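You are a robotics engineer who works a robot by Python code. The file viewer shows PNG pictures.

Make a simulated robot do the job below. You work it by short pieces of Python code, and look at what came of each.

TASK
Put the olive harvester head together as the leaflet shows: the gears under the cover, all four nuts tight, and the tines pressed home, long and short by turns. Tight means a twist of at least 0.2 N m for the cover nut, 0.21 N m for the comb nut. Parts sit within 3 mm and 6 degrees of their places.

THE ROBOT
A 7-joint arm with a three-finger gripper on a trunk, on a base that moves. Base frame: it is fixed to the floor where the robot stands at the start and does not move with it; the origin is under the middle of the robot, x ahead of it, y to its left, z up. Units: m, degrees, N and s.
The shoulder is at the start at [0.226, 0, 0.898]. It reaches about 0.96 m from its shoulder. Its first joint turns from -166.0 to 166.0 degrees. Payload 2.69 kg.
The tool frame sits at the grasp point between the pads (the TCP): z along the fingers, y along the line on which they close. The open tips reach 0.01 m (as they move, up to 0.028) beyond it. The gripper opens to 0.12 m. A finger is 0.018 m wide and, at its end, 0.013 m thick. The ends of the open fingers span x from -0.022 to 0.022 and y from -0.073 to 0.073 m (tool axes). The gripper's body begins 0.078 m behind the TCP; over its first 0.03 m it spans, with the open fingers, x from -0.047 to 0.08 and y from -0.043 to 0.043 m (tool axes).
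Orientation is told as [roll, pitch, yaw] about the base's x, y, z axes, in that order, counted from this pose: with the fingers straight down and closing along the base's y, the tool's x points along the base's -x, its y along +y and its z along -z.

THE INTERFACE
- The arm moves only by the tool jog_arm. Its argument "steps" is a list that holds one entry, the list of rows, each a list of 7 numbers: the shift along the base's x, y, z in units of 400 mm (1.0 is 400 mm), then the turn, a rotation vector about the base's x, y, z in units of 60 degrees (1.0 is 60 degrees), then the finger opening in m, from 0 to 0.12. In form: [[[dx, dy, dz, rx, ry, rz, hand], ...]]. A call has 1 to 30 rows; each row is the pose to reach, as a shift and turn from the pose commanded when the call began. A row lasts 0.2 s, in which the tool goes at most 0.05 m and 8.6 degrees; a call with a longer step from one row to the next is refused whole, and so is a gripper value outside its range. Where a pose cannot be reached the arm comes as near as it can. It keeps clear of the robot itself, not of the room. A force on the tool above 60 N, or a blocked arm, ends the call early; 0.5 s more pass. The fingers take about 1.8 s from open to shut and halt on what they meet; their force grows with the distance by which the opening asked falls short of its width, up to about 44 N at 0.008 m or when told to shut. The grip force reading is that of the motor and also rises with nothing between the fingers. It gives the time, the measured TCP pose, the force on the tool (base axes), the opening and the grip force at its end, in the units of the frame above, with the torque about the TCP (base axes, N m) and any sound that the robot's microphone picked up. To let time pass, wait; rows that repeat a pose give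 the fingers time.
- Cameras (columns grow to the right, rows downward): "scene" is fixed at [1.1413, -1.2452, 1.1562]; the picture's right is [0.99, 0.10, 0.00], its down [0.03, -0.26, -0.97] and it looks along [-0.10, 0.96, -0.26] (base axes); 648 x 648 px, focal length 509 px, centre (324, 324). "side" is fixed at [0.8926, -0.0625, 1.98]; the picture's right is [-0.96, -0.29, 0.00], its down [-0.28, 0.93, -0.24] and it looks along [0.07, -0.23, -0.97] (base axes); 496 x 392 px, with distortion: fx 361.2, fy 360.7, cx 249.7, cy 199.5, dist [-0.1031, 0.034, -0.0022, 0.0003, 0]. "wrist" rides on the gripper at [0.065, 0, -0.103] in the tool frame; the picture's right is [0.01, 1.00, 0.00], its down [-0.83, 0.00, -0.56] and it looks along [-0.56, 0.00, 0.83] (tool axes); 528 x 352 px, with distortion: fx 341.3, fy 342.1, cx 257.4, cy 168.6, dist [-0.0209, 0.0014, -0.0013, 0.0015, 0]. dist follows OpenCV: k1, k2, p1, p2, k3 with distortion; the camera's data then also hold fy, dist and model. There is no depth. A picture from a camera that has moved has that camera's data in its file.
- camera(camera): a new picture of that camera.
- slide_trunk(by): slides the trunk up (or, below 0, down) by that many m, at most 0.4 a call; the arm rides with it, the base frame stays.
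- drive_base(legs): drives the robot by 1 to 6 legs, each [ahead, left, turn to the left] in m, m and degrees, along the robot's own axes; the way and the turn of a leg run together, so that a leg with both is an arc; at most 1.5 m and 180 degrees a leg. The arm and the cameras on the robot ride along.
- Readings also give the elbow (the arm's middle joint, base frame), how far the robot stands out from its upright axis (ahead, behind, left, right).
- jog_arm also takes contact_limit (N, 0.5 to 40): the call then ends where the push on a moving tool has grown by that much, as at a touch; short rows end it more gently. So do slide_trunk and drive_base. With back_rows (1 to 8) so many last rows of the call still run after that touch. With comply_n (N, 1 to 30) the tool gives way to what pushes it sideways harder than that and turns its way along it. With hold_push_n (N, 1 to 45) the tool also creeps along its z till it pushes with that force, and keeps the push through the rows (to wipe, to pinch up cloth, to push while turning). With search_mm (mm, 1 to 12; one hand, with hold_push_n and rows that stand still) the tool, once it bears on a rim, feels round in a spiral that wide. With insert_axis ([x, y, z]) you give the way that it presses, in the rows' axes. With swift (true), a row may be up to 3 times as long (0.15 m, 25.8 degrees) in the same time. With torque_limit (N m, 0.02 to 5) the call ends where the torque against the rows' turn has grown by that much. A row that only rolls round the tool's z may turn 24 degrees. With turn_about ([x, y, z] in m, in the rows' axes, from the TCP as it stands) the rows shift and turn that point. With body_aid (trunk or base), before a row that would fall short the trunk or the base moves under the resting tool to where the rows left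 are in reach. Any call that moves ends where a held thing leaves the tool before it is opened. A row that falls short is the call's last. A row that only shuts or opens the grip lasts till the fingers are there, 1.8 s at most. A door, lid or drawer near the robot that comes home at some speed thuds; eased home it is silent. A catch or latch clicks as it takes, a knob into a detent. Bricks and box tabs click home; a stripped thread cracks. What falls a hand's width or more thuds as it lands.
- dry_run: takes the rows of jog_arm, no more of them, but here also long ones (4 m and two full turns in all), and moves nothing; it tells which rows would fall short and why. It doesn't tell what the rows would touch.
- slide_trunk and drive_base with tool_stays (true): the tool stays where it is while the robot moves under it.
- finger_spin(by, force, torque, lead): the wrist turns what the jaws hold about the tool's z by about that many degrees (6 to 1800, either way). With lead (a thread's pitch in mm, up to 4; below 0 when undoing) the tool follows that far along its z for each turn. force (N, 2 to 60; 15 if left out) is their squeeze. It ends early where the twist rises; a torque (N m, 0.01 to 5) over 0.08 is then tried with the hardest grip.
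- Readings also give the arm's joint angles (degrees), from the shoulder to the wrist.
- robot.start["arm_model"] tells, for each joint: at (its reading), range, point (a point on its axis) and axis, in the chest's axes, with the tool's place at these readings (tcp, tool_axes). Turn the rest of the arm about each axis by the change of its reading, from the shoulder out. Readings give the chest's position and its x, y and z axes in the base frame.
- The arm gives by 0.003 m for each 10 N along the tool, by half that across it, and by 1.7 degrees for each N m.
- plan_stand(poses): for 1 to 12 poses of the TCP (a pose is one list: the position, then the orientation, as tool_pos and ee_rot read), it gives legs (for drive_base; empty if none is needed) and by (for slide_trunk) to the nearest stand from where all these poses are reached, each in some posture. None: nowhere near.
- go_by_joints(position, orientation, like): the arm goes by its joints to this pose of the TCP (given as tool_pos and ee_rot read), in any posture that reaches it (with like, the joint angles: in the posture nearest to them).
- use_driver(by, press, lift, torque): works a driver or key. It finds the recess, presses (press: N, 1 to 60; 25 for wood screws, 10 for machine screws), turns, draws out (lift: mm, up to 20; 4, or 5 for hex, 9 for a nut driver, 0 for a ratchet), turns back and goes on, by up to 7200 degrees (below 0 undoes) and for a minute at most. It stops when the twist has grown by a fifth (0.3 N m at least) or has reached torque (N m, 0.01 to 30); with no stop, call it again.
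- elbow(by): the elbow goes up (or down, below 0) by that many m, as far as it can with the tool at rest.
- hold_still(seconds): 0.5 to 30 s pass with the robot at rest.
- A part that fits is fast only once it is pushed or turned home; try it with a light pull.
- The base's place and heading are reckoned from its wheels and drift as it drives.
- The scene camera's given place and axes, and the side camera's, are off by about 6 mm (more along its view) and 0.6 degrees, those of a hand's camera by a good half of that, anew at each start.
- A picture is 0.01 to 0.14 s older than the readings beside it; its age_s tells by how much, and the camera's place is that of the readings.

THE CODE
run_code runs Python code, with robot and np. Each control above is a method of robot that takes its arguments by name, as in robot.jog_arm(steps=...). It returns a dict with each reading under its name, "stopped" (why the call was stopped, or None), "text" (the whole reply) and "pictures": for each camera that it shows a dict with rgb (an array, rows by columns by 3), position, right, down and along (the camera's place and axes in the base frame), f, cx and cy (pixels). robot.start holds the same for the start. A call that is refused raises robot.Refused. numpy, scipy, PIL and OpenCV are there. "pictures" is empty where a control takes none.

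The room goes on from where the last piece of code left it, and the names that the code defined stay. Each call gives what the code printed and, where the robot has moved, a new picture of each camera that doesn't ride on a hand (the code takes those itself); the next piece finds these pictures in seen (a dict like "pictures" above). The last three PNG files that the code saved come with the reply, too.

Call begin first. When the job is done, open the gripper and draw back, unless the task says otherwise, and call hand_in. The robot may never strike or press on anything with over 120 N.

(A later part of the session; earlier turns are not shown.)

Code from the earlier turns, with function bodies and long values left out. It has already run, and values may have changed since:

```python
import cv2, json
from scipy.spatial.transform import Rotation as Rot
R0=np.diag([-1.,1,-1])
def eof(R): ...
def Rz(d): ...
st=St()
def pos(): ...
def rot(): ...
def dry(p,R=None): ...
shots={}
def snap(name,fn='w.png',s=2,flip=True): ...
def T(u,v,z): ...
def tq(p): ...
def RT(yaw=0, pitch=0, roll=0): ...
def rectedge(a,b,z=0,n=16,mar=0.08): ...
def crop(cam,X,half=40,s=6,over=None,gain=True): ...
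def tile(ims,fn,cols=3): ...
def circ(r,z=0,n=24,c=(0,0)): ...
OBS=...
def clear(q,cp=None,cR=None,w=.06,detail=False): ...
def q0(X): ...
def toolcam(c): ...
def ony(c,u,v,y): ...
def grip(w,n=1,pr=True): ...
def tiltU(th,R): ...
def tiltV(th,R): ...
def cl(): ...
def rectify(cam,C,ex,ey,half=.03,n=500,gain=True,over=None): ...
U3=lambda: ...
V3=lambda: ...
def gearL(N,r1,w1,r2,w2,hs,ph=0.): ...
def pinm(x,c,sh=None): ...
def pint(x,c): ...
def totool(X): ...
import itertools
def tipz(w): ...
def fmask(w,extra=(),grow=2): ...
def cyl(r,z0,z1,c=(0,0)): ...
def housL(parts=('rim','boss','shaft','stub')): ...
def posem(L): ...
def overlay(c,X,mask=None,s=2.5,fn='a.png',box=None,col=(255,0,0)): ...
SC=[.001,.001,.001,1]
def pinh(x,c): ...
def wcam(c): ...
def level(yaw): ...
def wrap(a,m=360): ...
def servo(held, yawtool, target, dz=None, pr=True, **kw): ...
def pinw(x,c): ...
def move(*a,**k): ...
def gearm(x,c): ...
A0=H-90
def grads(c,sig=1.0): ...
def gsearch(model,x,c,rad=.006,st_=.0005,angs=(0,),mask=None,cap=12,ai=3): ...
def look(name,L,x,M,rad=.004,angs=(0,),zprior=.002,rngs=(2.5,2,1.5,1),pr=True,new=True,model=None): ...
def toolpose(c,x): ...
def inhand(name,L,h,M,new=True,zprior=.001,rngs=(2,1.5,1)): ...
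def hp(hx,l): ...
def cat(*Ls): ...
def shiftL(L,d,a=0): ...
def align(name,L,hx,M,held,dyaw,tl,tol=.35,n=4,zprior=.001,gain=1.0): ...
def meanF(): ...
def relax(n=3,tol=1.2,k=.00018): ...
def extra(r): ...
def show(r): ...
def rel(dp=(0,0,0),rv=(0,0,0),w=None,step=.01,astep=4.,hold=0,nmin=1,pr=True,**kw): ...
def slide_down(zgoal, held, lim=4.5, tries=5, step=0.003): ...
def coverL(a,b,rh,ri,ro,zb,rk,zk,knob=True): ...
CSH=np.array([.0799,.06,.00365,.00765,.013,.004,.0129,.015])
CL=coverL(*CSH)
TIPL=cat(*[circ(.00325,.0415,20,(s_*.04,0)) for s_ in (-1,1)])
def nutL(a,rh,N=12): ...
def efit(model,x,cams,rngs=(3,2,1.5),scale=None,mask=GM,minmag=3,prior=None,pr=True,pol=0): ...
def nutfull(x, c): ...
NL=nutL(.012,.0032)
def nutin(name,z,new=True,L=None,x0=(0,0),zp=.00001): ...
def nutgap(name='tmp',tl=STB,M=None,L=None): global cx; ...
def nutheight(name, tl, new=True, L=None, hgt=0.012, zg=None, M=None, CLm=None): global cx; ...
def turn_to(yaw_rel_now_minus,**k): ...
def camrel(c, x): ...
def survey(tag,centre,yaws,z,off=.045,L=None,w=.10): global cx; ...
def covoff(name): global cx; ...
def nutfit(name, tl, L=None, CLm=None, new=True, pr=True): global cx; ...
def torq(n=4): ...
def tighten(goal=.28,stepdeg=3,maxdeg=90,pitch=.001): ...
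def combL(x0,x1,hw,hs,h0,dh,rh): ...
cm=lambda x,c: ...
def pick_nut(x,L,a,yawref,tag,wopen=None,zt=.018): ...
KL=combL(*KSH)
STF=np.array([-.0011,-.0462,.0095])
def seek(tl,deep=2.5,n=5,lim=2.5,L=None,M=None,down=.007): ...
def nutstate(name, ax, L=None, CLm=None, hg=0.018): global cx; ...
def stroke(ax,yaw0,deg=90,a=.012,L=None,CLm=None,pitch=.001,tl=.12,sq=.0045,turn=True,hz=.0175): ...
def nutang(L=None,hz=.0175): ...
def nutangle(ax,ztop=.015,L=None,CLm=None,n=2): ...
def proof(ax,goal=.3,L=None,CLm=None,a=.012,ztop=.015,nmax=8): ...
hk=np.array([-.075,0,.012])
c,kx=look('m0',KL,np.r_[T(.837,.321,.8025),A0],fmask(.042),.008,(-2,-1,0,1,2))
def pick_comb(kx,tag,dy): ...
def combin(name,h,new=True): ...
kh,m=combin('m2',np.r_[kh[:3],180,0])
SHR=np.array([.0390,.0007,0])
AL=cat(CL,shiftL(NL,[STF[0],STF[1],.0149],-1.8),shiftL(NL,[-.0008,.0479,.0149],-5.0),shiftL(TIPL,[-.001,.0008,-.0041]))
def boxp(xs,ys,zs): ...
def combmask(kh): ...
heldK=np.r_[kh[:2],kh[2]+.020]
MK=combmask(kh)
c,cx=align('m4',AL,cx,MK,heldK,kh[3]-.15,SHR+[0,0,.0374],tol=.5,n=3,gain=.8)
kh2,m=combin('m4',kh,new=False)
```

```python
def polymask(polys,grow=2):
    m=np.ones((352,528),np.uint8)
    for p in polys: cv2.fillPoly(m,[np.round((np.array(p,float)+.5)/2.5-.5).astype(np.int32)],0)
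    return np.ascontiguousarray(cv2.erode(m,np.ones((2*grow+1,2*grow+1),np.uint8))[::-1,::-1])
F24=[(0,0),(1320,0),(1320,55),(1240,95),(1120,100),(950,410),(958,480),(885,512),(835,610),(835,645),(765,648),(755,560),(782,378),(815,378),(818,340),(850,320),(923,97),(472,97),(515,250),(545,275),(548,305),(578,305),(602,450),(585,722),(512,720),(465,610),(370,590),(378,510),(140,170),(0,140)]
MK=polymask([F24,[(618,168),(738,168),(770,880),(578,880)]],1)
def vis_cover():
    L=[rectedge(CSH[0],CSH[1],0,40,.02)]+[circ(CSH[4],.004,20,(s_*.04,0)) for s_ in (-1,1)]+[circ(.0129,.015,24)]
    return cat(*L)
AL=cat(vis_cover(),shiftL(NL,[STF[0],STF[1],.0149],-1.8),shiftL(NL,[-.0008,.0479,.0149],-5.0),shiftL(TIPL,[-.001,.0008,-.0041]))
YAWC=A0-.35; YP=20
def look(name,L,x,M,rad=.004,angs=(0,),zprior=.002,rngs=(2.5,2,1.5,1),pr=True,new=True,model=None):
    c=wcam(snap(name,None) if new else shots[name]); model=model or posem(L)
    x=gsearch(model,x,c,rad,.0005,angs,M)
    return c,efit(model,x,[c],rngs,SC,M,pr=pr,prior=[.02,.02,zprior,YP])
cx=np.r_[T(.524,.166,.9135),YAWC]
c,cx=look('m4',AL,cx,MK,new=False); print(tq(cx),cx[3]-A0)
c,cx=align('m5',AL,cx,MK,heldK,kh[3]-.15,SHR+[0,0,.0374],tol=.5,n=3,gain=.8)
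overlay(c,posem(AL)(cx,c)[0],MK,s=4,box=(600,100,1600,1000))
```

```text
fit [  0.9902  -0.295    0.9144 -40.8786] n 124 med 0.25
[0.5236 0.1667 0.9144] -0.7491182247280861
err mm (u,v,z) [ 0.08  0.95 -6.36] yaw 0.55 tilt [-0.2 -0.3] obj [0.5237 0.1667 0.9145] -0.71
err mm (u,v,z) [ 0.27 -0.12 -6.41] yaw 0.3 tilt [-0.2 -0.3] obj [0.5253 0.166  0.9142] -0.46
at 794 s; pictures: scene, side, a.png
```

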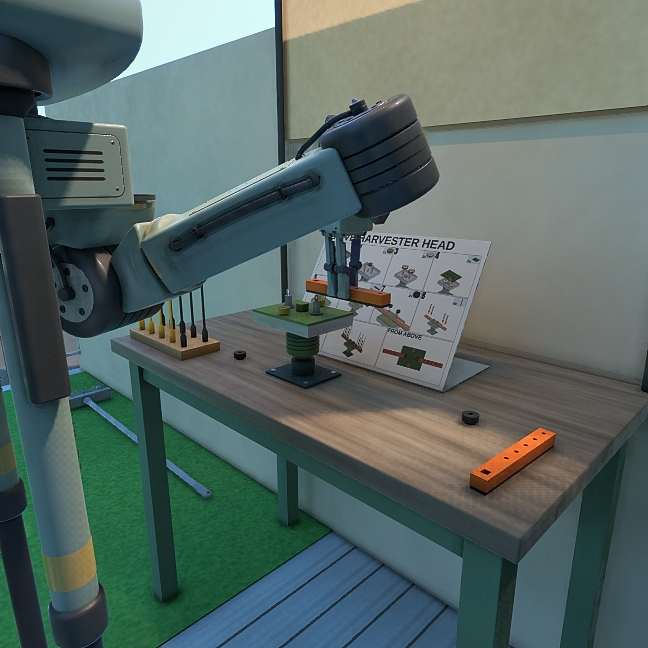

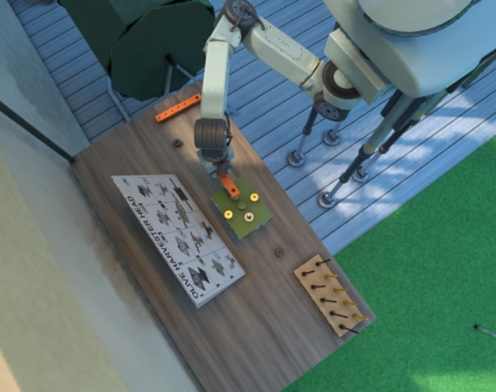

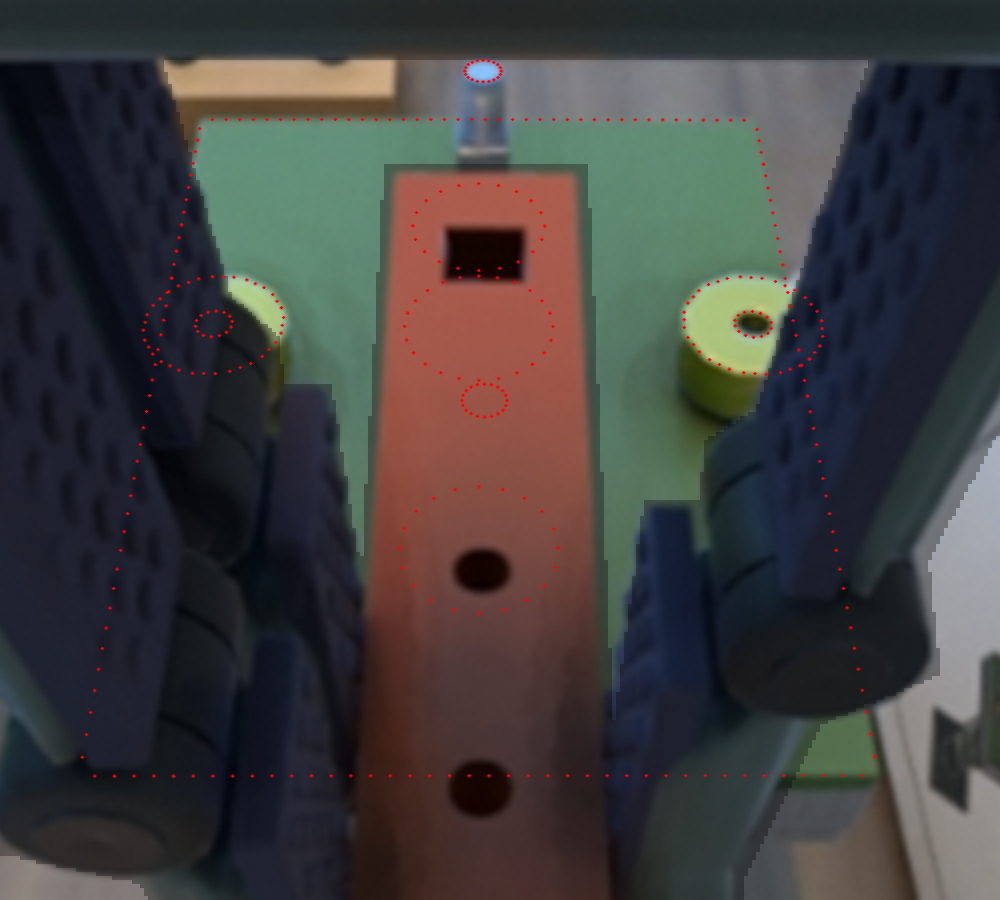

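```python
import inspect
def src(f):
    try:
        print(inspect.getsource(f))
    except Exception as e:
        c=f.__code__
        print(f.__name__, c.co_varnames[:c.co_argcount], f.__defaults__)
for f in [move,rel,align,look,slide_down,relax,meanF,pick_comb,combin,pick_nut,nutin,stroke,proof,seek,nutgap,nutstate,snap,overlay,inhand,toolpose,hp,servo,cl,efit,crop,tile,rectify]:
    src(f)
print(pos(), tq(pos()), cx, tq(cx[:3]), heldK, kh)
snap('m6','m6.png',2)
```

```text
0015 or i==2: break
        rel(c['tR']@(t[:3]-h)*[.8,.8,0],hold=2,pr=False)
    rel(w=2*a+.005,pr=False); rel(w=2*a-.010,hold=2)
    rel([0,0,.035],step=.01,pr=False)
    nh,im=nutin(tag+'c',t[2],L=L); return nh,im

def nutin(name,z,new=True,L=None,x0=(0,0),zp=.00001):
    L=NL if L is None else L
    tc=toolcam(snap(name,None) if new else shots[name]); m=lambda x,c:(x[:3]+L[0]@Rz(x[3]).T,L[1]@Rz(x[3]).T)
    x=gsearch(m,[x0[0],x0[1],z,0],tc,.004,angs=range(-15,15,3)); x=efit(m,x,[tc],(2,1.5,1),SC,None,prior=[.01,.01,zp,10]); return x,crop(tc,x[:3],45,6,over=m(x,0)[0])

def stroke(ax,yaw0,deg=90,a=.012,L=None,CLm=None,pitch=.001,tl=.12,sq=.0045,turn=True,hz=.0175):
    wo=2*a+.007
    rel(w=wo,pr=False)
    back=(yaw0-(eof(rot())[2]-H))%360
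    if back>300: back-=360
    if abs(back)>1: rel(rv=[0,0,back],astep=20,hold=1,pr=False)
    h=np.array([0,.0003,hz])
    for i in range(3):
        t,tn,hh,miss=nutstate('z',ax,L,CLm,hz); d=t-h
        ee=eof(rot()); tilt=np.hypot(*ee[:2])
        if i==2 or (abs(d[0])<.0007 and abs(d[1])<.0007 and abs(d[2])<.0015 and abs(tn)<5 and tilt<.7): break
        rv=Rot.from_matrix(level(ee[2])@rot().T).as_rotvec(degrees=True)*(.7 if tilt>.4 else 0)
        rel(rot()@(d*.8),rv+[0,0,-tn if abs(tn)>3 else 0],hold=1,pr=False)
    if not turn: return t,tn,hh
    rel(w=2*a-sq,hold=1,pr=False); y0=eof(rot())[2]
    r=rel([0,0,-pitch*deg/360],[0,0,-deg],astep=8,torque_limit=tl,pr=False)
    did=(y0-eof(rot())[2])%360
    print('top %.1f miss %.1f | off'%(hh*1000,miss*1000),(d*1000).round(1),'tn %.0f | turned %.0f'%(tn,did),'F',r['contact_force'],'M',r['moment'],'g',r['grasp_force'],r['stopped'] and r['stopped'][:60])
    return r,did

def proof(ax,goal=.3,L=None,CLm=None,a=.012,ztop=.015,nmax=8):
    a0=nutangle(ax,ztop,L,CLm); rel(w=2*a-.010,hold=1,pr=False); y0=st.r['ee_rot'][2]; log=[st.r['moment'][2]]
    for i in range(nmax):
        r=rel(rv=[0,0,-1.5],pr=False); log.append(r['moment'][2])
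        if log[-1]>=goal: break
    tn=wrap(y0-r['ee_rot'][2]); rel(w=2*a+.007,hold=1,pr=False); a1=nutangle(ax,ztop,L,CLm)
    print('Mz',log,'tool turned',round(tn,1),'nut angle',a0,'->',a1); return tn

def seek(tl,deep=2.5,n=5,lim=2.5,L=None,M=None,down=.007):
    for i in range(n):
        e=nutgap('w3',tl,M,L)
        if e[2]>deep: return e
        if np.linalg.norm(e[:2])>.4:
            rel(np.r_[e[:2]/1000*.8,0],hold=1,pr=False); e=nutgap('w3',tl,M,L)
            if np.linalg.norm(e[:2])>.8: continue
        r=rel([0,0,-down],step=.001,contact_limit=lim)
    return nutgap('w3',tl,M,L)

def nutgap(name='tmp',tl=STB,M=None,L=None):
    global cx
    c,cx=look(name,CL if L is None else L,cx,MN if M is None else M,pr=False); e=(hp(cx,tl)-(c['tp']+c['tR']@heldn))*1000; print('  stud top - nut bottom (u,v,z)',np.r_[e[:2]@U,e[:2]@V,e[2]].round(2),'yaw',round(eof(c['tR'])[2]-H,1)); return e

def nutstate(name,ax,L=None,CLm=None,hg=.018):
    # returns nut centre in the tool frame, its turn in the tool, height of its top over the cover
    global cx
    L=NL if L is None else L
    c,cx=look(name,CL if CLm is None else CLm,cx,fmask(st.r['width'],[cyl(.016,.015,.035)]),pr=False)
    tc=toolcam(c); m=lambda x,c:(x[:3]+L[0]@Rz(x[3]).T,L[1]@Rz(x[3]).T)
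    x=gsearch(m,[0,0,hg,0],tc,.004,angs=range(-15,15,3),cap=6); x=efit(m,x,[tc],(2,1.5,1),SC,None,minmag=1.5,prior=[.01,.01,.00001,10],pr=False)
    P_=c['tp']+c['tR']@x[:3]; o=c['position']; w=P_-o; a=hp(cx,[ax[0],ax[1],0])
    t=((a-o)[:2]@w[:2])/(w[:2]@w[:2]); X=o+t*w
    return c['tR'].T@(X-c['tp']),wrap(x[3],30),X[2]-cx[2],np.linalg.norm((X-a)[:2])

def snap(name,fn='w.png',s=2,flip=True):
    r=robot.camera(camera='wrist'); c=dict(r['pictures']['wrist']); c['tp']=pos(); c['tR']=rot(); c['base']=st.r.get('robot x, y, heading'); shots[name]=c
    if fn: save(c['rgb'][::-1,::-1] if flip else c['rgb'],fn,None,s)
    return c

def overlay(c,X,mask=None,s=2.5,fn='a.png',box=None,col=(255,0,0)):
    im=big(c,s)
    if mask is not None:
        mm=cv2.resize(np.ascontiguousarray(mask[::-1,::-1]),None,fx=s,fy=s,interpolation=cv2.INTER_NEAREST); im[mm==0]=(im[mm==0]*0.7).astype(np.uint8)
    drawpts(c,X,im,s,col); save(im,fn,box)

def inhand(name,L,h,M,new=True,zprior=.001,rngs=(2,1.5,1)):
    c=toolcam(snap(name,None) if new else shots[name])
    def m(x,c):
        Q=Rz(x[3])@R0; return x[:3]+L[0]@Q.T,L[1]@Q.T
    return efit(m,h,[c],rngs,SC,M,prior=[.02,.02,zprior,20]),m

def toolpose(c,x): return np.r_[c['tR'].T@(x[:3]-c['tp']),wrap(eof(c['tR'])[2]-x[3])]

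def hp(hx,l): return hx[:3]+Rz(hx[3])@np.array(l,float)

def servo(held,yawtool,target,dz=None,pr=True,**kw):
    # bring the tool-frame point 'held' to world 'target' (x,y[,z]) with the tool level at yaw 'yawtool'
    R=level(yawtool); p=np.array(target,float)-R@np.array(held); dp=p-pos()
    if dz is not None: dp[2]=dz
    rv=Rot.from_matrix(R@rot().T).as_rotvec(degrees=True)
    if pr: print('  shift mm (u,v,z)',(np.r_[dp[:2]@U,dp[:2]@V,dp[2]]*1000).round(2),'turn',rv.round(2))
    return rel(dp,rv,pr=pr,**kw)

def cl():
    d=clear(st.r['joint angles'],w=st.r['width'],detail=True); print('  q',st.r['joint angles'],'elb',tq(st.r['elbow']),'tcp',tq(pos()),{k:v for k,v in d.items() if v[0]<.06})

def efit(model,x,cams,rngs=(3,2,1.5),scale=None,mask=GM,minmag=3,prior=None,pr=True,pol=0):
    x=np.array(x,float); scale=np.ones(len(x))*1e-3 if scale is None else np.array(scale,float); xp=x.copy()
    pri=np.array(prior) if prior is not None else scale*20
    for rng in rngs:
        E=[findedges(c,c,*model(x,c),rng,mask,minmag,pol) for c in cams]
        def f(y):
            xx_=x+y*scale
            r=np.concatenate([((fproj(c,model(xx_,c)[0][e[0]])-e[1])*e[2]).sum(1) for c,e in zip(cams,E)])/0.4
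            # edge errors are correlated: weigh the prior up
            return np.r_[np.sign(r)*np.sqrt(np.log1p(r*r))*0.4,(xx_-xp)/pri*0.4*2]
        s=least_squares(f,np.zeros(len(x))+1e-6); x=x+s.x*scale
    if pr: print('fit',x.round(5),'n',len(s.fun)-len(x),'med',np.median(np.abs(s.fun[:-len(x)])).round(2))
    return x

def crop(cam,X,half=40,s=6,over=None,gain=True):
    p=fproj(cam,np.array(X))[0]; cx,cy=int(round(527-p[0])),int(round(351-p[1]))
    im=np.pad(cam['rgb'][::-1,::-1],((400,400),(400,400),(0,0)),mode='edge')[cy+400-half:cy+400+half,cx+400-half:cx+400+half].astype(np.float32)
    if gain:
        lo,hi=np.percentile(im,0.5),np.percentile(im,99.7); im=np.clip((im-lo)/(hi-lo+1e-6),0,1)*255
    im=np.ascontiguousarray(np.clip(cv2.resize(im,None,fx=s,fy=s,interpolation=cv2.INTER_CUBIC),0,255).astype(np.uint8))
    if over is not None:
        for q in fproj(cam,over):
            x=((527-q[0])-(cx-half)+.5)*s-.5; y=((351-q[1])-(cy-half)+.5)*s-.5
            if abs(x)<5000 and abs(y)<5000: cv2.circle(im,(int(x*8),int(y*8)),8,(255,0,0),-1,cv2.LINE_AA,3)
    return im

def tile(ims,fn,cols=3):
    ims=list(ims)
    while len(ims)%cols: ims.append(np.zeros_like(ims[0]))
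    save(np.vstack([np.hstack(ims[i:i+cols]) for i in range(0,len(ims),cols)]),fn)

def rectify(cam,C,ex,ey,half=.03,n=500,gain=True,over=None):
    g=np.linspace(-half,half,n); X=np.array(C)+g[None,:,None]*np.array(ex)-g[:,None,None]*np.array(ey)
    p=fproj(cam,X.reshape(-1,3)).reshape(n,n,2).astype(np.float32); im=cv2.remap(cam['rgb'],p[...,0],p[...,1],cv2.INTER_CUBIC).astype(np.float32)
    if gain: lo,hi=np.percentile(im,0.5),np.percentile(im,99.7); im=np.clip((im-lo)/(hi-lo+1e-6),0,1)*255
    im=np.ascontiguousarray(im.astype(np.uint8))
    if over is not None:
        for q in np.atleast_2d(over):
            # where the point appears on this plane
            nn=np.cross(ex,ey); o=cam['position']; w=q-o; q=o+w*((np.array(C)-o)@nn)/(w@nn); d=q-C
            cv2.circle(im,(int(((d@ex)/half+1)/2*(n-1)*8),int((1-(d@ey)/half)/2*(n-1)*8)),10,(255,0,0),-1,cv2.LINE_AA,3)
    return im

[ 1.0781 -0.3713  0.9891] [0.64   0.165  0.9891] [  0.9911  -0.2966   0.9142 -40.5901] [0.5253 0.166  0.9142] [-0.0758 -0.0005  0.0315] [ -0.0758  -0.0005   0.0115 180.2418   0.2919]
at 794 s; pictures: m6.png
```

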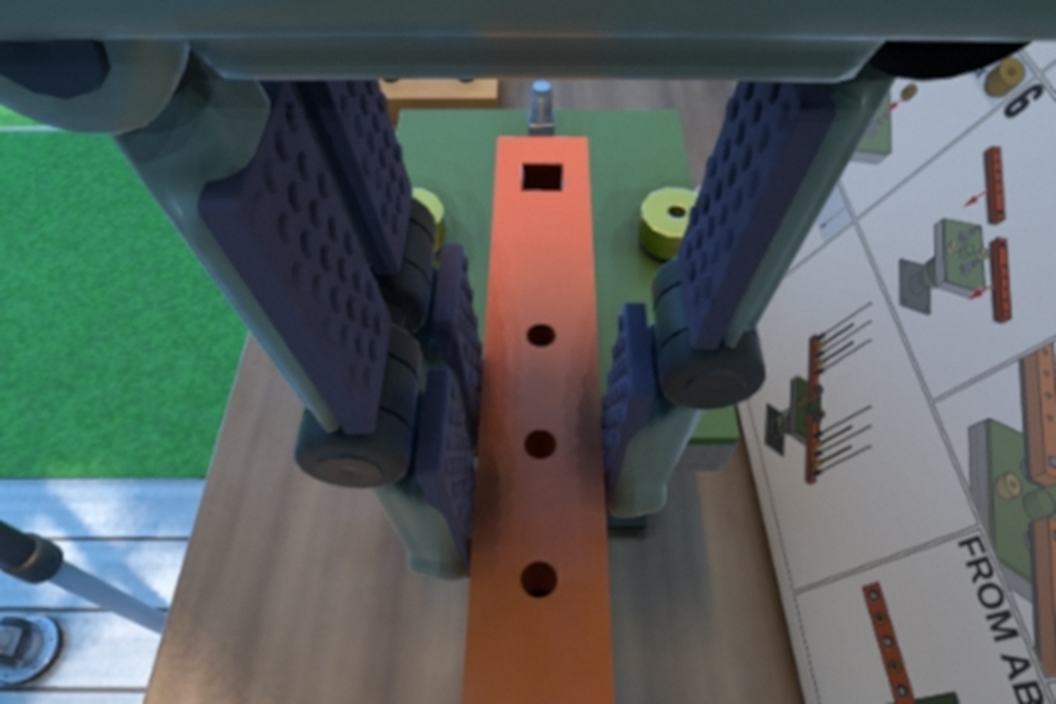

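```python
r=rel([0,0,-.016],step=.002,contact_limit=3)
c,cx=align('m7',AL,cx,MK,heldK,kh[3]-.15,SHR+[0,0,.0256],tol=.5,n=0,gain=.8)
print(meanF()); snap('m7','m7.png',2)
```

```text
t 795.9 uvz [0.6407 0.167  0.9748] rot [-0.3, -0.3, 139.2] F [-0.9, 1.0, -0.7] M [-0.02, 0.02, 0.0] w 0.0241 g 44.3 | stop: None
err mm (u,v,z) [-0.79 -0.71 -3.38] yaw 0.65 tilt [-0.3 -0.3] obj [0.525  0.1672 0.9147] -0.12
[ 0.19 -0.07 -0.79]
at 797 s; pictures: scene, side, m7.png
```

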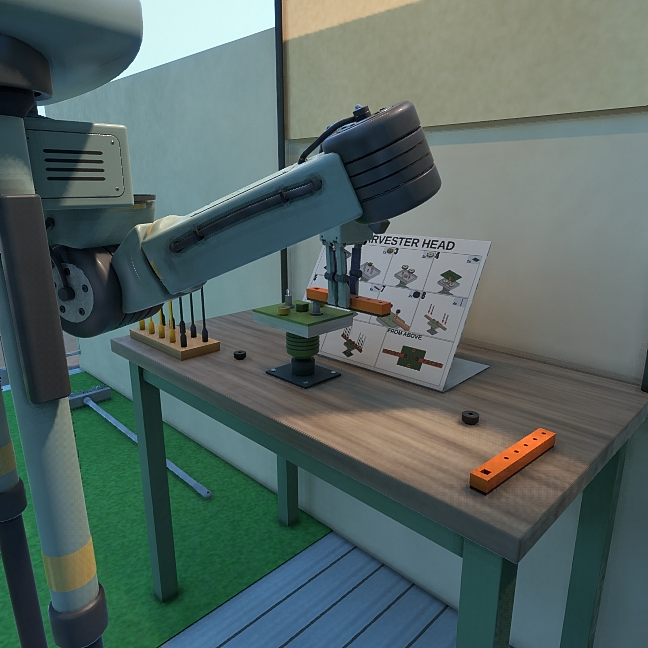

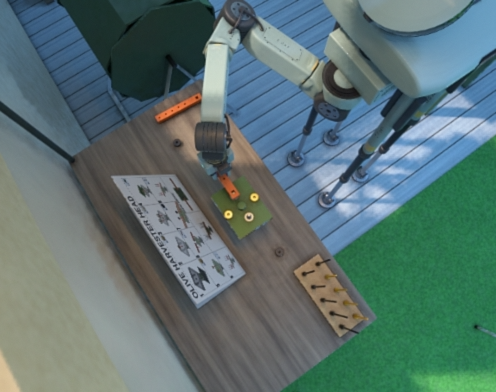

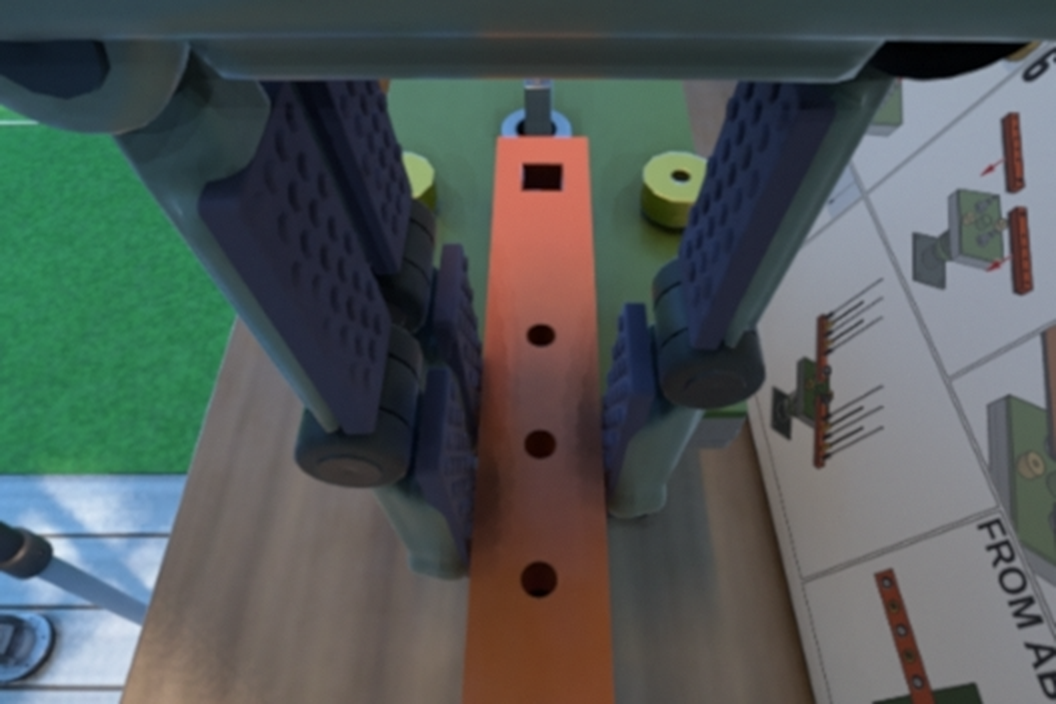

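```python
c,cx=align('m8',AL,cx,MK,heldK,kh[3]-.15,SHR+[0,0,.0256],tol=.35,n=3,gain=.8)
print(meanF())
r=rel([0,0,-.009],step=.0015,contact_limit=3)
c,cx=align('m9',AL,cx,MK,heldK,kh[3]-.15,SHR+[0,0,.0256],tol=.35,n=0,gain=.8)
print(meanF()); snap('m9','m9.png',2)
```

```text
err mm (u,v,z) [-0.67 -0.89 -2.97] yaw 0.59 tilt [-0.2 -0.3] obj [0.525  0.1671 0.9148] -0.17
err mm (u,v,z) [ 0.19  0.89 -2.1 ] yaw -0.13 tilt [-0.3 -0.2] obj [0.5261 0.1676 0.9147] -0.4
err mm (u,v,z) [ 0.08 -0.14 -2.01] yaw 0.16 tilt [0.1 0.1] obj [0.5254 0.1674 0.9141] -0.21
[-0.03  0.11 -1.39]
t 800.1 uvz [0.6392 0.1648 0.9686] rot [0.1, 0.1, 139.6] F [0.3, 0.3, -1.8] M [-0.03, -0.04, -0.02] w 0.0241 g 43.7 | stop: stopped in row 5: the force on the tool changed by as much as was aske
err mm (u,v,z) [ 0.2  -0.01  2.1 ] yaw 0.02 tilt [0.1 0.1] obj [0.5247 0.1652 0.9135] -0.34
[ 0.13  0.   -1.47]
at 801 s; pictures: scene, side, m9.png
```

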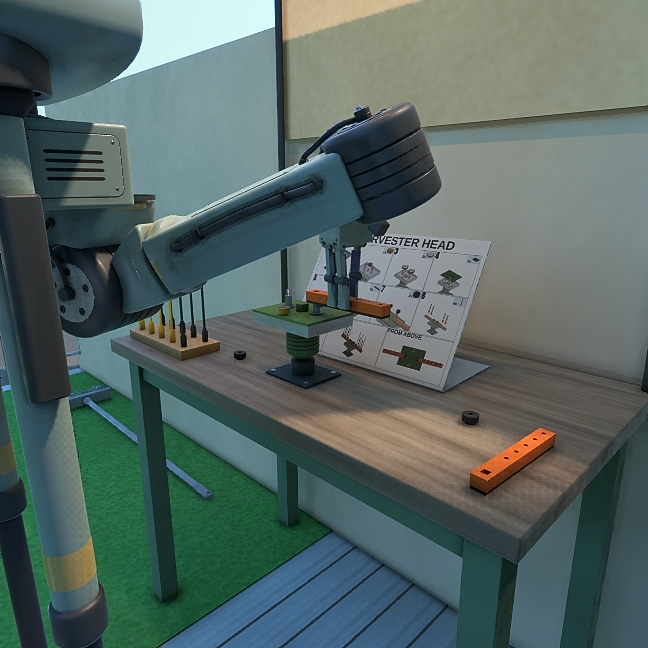

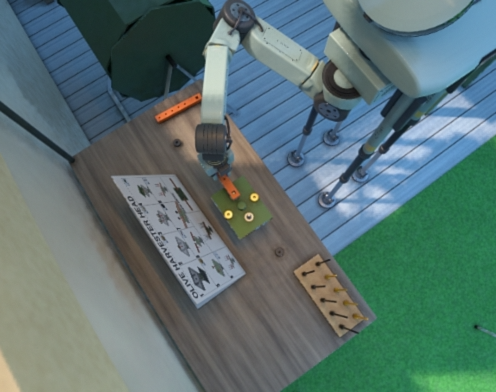

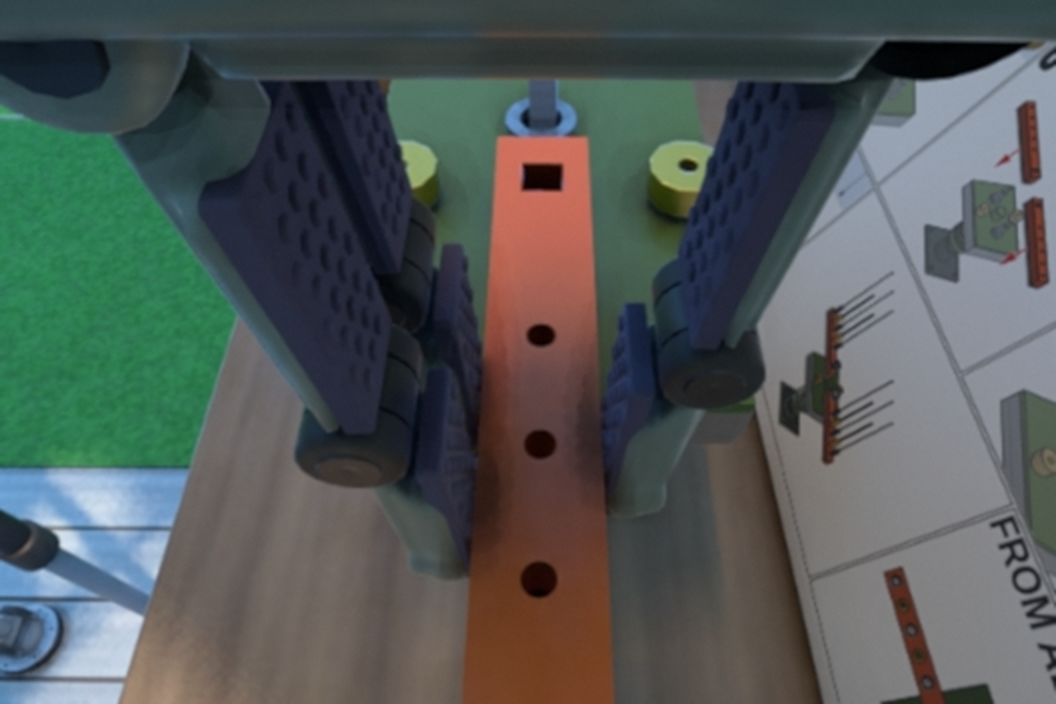

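```python
left=slide_down(cx[2]+.004,heldK,lim=4.5,step=.002)
c,cx=align('m10',AL,cx,MK,heldK,kh[3]-.15,SHR+[0,0,.004],tol=.35,n=0,gain=.8)
print(meanF()); snap('m10','m10.png',2)
```

```text
t 803.6 uvz [0.6382 0.1671 0.9523] rot [0.1, 0.0, 139.6] F [-0.5, -1.2, 0.7] M [0.06, 0.05, 0.04] w 0.0241 g 43.3 | stop: stopped in row 11: the force on the tool changed by as much as was ask
  left mm 3.3
  F [-0.16 -0.59 -0.24]
t 805.2 uvz [0.6382 0.167  0.9523] rot [0.1, 0.0, 139.6] F [-0.2, 0.0, 0.8] M [0.07, 0.06, 0.0] w 0.0241 g 43.8 | stop: stopped in row 2: the force on the tool changed by as much as was aske
  left mm 3.3
  F [ 0.55 -0.87  0.38]
err mm (u,v,z) [-0.78 -0.81 -2.25] yaw -0.47 tilt [0.2 0.1] obj [0.5226 0.1663 0.9145] -0.43
[ 0.62 -2.6   0.  ]
at 807 s; pictures: scene, side, m10.png
```

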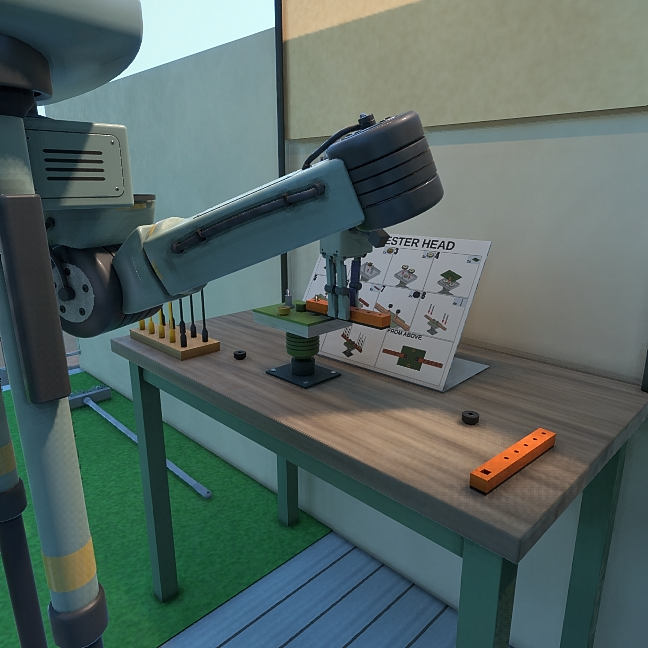

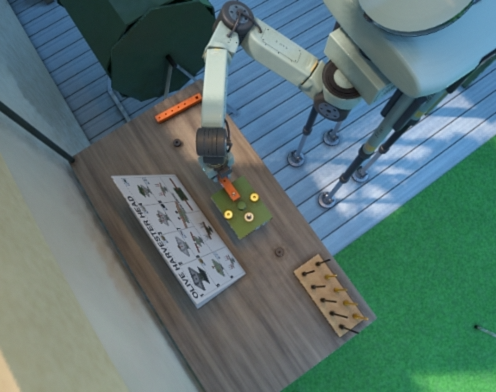

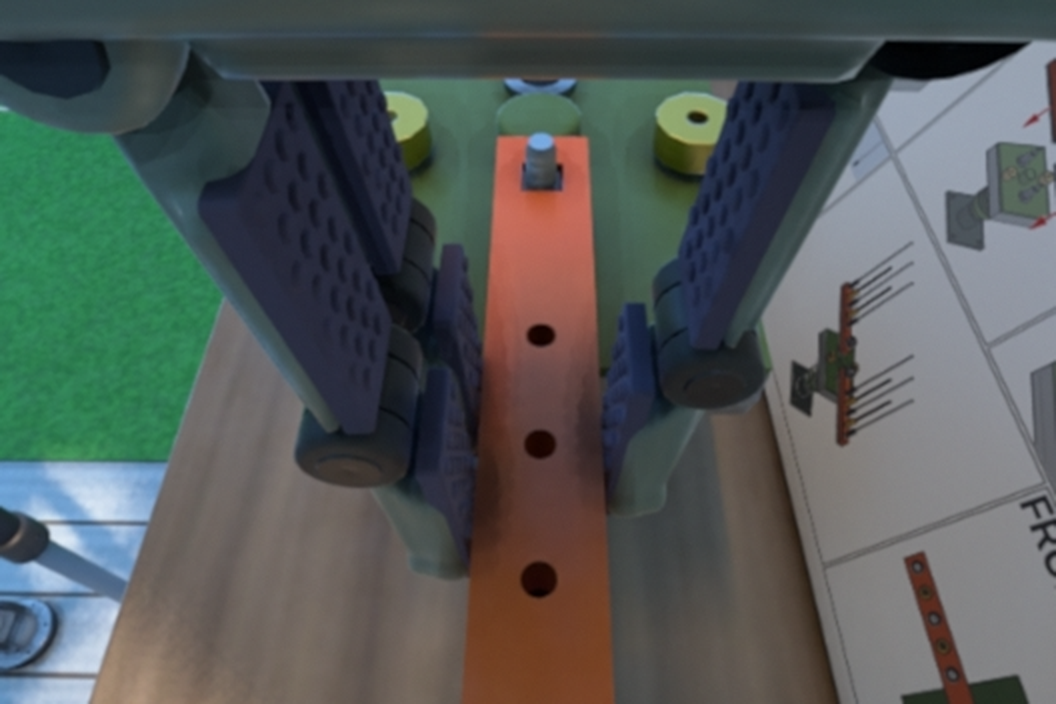

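```python
c=wcam(shots['m10']); P=hp(cx,SHR+[0,0,.0256])
im1=crop(c,P,32,12)
r=rel([0,0,-.004],step=.001,contact_limit=6)
x_,m_=combin('m11',kh); c=wcam(shots['m11'])
c,cx=align('m11',AL,cx,MK,heldK,kh[3]-.15,SHR+[0,0,.004],tol=.35,n=0,gain=.8)
im2=crop(c,hp(cx,SHR+[0,0,.0256]),32,12)
tile([im1,im2],'a.png',2); print(meanF())
```

```text
t 807.7 uvz [0.6384 0.167  0.9519] rot [0.0, -0.5, 139.7] F [2.6, -1.1, 3.5] M [0.12, 0.14, -0.03] w 0.0241 g 43.8 | stop: None
fit [ -0.0759  -0.0004   0.0116 180.2435   0.2829] n 57 med 0.26
err mm (u,v,z) [-0.36 -0.57 -1.88] yaw -0.09 tilt [ 0.  -0.5] obj [0.5229 0.1667 0.9152] -0.35
[ 2.74 -1.45  4.94]
at 808 s; pictures: scene, side, a.png
```

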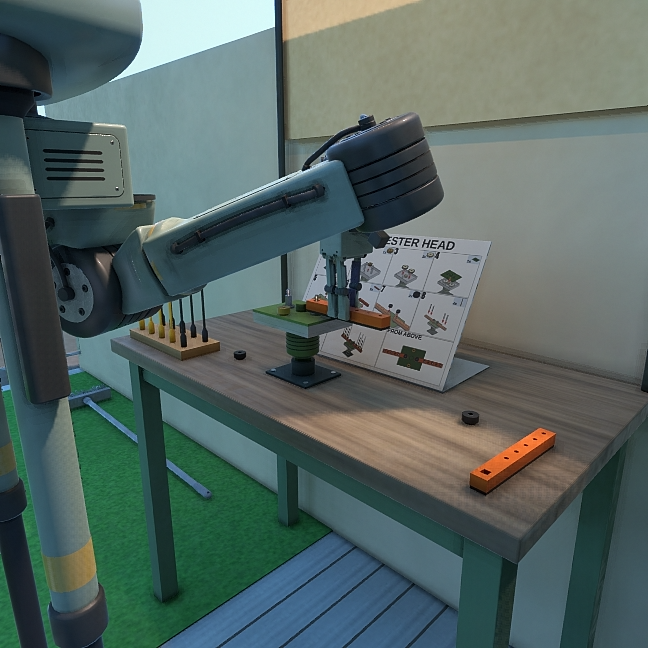

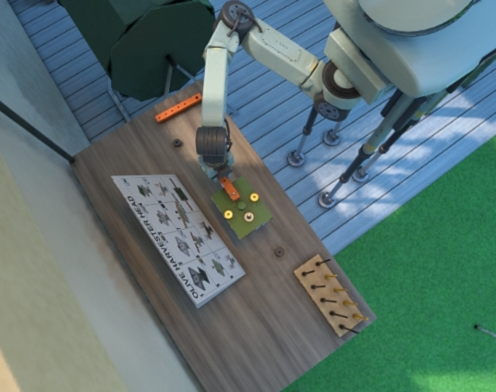

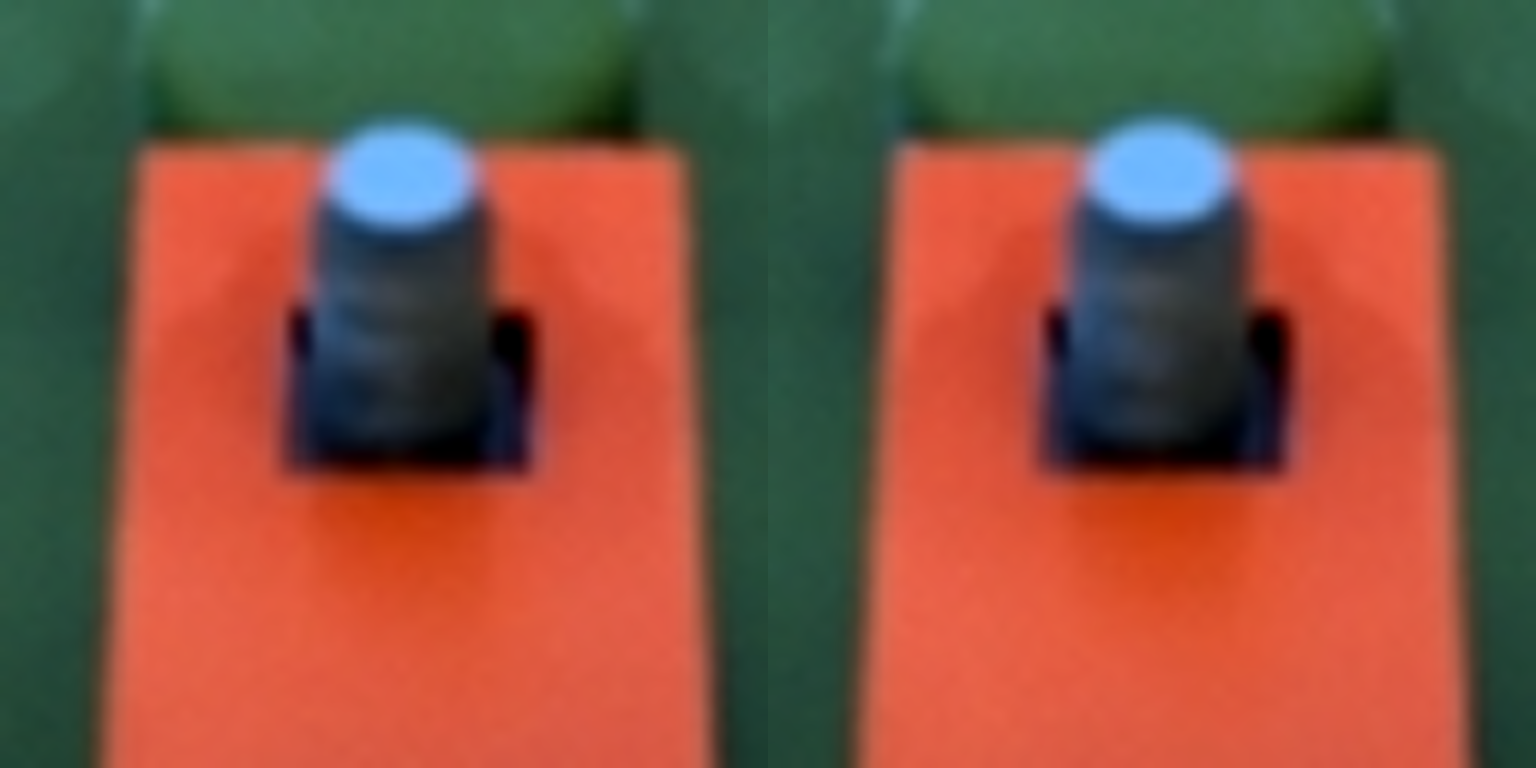

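```python
rel([0,0,.002],hold=1); relax()
rel(w=.038,hold=1)
snap('m12',None)
rel([0,0,.05],step=.01,hold=1)
snap('m13','m13.png',2); cl()
```

```text
t 808.9 uvz [0.6383 0.1669 0.9521] rot [0.1, -0.2, 139.6] F [3.0, -3.3, 2.1] M [0.04, 0.05, -0.01] w 0.0241 g 43.2 | stop: None
  F [ 0.8  -0.51  2.61]
t 812.9 uvz [0.6383 0.1668 0.952 ] rot [0.1, -0.2, 139.7] F [-0.01, -0.18, 0.07] M [-0.02, -0.02, 0.0] w 0.0385 g 0.2 | stop: None
t 814.3 uvz [0.6417 0.1673 1.    ] rot [0.1, -0.2, 139.7] F [1.1, 0.1, -0.3] M [0.02, -0.05, 0.01] w 0.0385 g 0.0 | stop: None
  q [66.2, 112.9, -72.6, 113.1, -61.8, 95.6, 142.0] elb [ 0.9025 -0.075   1.1821] tcp [0.6417 0.1673 1.    ] {}
at 814 s; pictures: scene, side, m13.png
```

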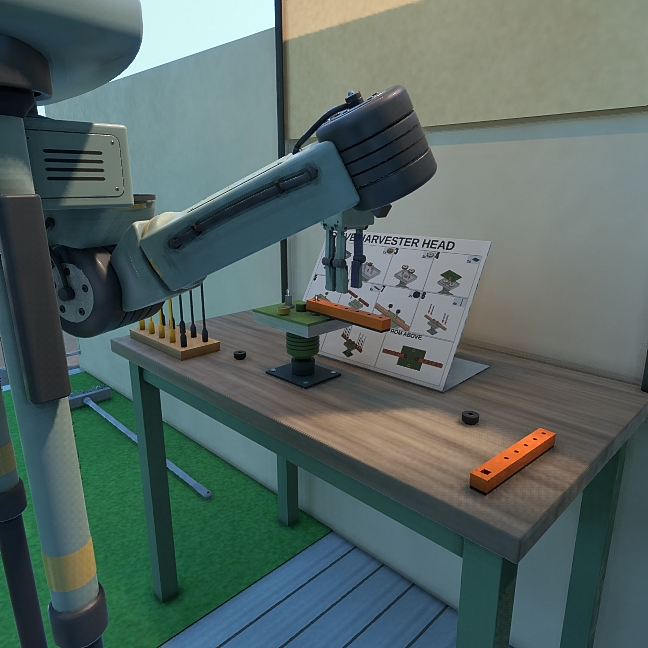

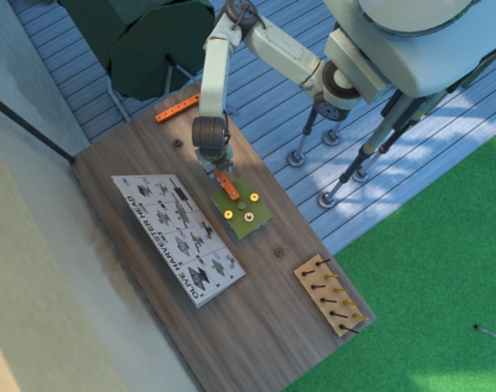

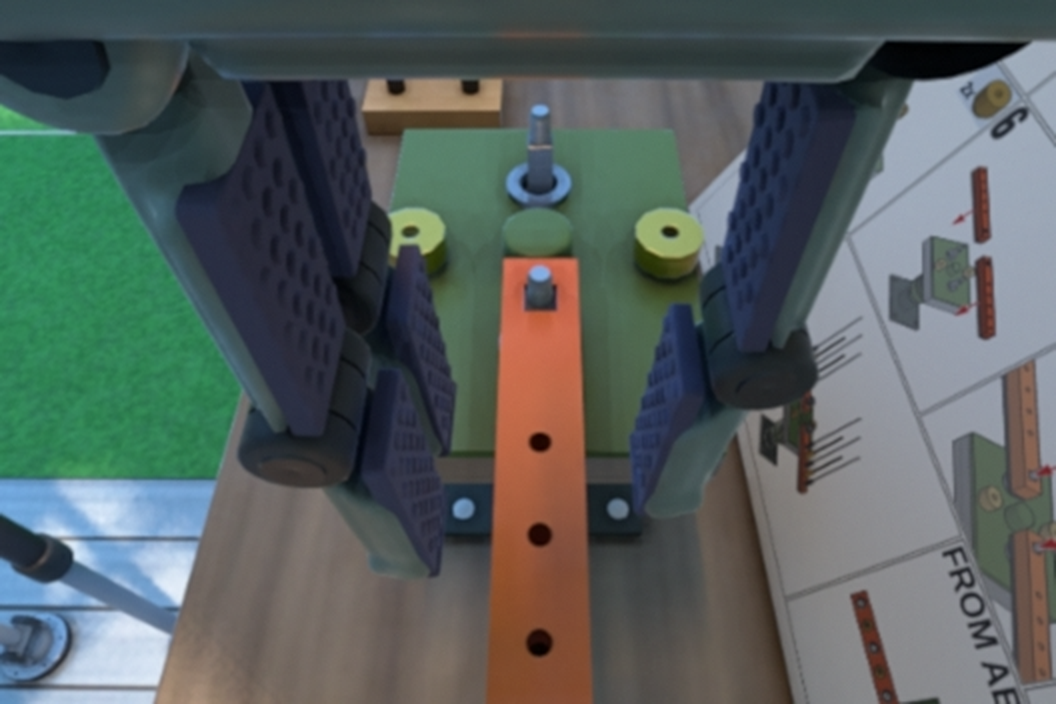

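```python
print(OBS.keys() if hasattr(OBS,'keys') else OBS)
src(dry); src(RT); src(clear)
print(dry(T(.57,.20,1.0),RT(-184)))
```

```text
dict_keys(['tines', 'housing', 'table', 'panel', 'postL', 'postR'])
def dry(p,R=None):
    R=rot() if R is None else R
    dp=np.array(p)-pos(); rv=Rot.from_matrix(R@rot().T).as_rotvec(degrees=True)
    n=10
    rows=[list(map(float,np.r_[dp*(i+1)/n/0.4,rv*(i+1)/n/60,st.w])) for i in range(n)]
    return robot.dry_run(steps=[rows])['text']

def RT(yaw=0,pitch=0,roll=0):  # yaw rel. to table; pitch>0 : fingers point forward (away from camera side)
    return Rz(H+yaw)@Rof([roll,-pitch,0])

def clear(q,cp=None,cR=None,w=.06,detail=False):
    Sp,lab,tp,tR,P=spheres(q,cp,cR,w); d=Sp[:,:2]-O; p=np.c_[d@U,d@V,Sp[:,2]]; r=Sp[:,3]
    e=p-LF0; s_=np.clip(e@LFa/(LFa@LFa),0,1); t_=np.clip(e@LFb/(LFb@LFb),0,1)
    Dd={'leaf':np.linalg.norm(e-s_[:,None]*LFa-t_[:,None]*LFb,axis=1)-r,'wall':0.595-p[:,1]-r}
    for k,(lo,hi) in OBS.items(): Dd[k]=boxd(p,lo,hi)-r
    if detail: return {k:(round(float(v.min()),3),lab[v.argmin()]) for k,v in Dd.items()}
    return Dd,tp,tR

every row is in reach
at 814 s; pictures: scene, side
```

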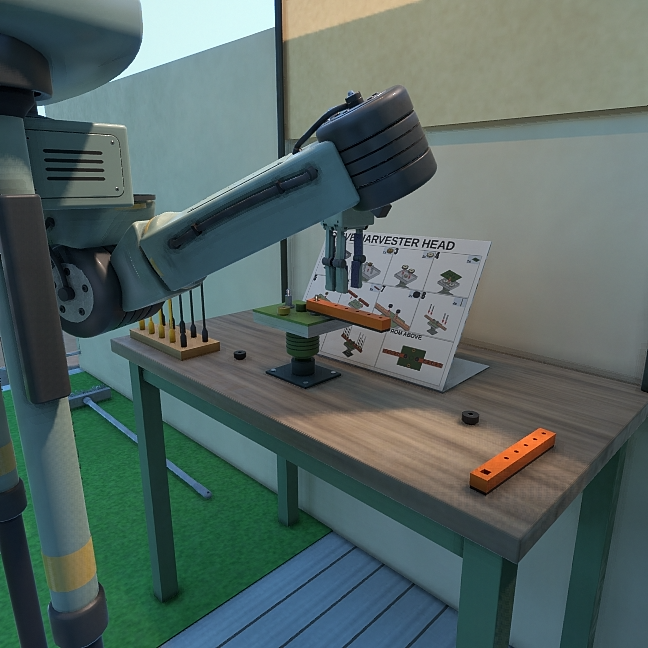

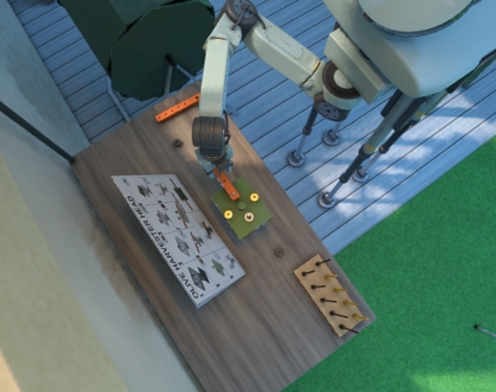

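```python
OBS['combR']=(np.array([.545,.153,.915]),np.array([.735,.18,.942]))
move(T(.575,.215,1.005),RT(-184),w=.07,step=.015,astep=7,hold=1); cl()
move(T(.575,.255,.985),RT(-184),step=.012,hold=1); cl()
snap('m14','m14.png',2)
```

```text
t 817.4 uvz [0.5742 0.2145 1.0038] rot [-0.1, 0.2, -134.1] F [0.1, -0.4, 1.1] M [-0.01, 0.04, 0.0] w 0.0696 g 0.1 | stop: None
  q [49.7, 106.5, -71.3, 103.8, -69.3, 103.1, 63.0] elb [0.8573 0.0036 1.1455] tcp [0.5742 0.2145 1.0038] {}
t 818.5 uvz [0.5757 0.2528 0.9852] rot [0.2, -0.2, -134.1] F [-0.3, -1.1, -0.1] M [-0.01, -0.01, 0.03] w 0.0696 g 0.1 | stop: None
  q [45.9, 105.3, -75.5, 96.9, -72.7, 102.2, 58.7] elb [0.8422 0.0258 1.1361] tcp [0.5757 0.2528 0.9852] {'housing': (0.059, 'grip')}
at 819 s; pictures: scene, side, m14.png
```

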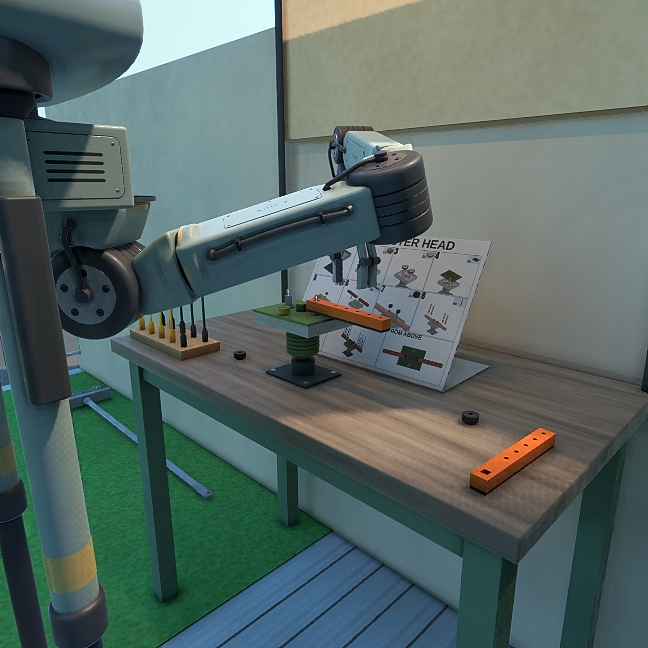

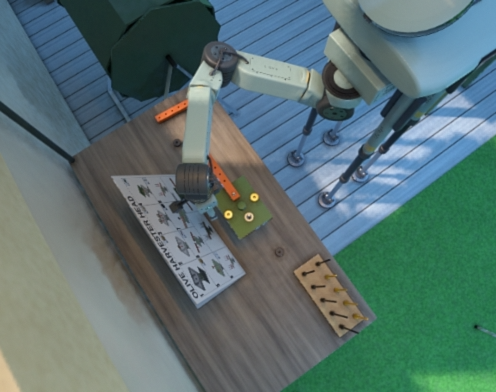

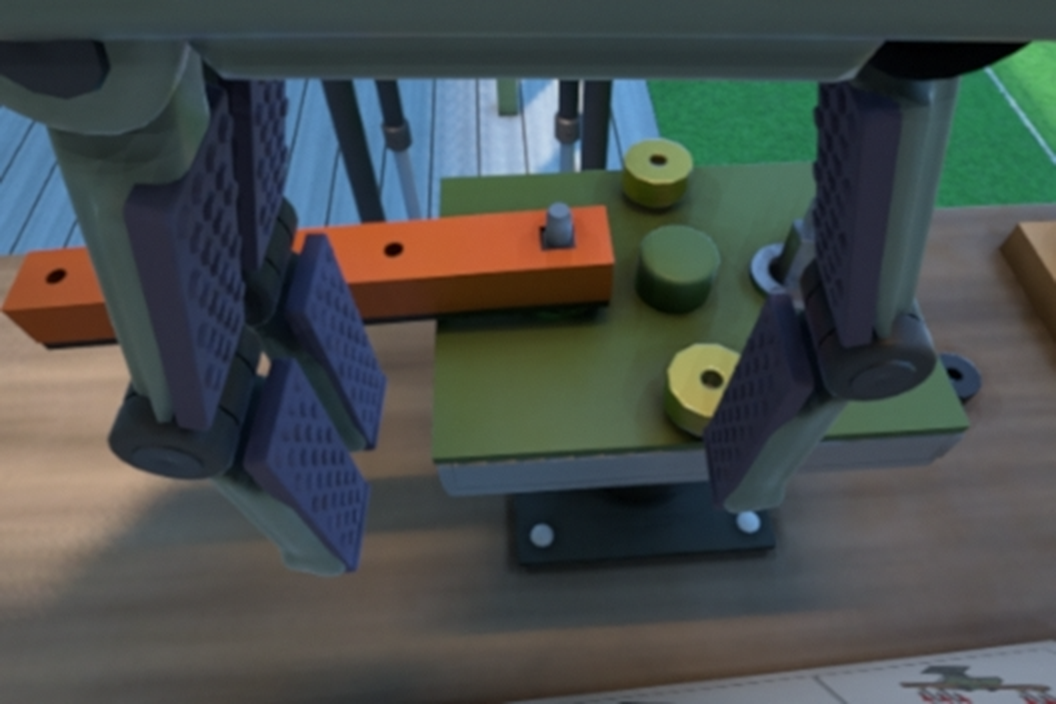

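```python
M14=fmask(.07,[boxp([-.0,-.014,0],[.22,.014,.03])]) if False else fmask(.07)
c,cx2=look('m14',AL,cx,M14,new=False,zprior=.002)
print(tq(cx2),cx2[3]-A0)
ex=-Rz(cx2[3])@np.array([1.,0,0]); ez=np.array([0,0,1.])
pts=[hp(cx2,[.039+d,.0127,z]) for d in np.arange(-.016,.17,.004) for z in (0.004,.026)]
im1=rectify(c,hp(cx2,[.06,.0127,.012]),ex,ez,.05,700,over=np.array(pts))
im2=rectify(c,hp(cx2,[.17,.0127,.012]),ex,ez,.05,700,over=np.array(pts))
tile([im2,im1],'a.png',2)
overlay(c,posem(AL)(cx2,c)[0],M14,2,'b.png')
```

```text
fit [  0.9905  -0.2969   0.9147 -40.3964] n 193 med 0.25
[0.5251 0.1654 0.9147] -0.26693768943256657
at 819 s; pictures: a.png, b.png
```

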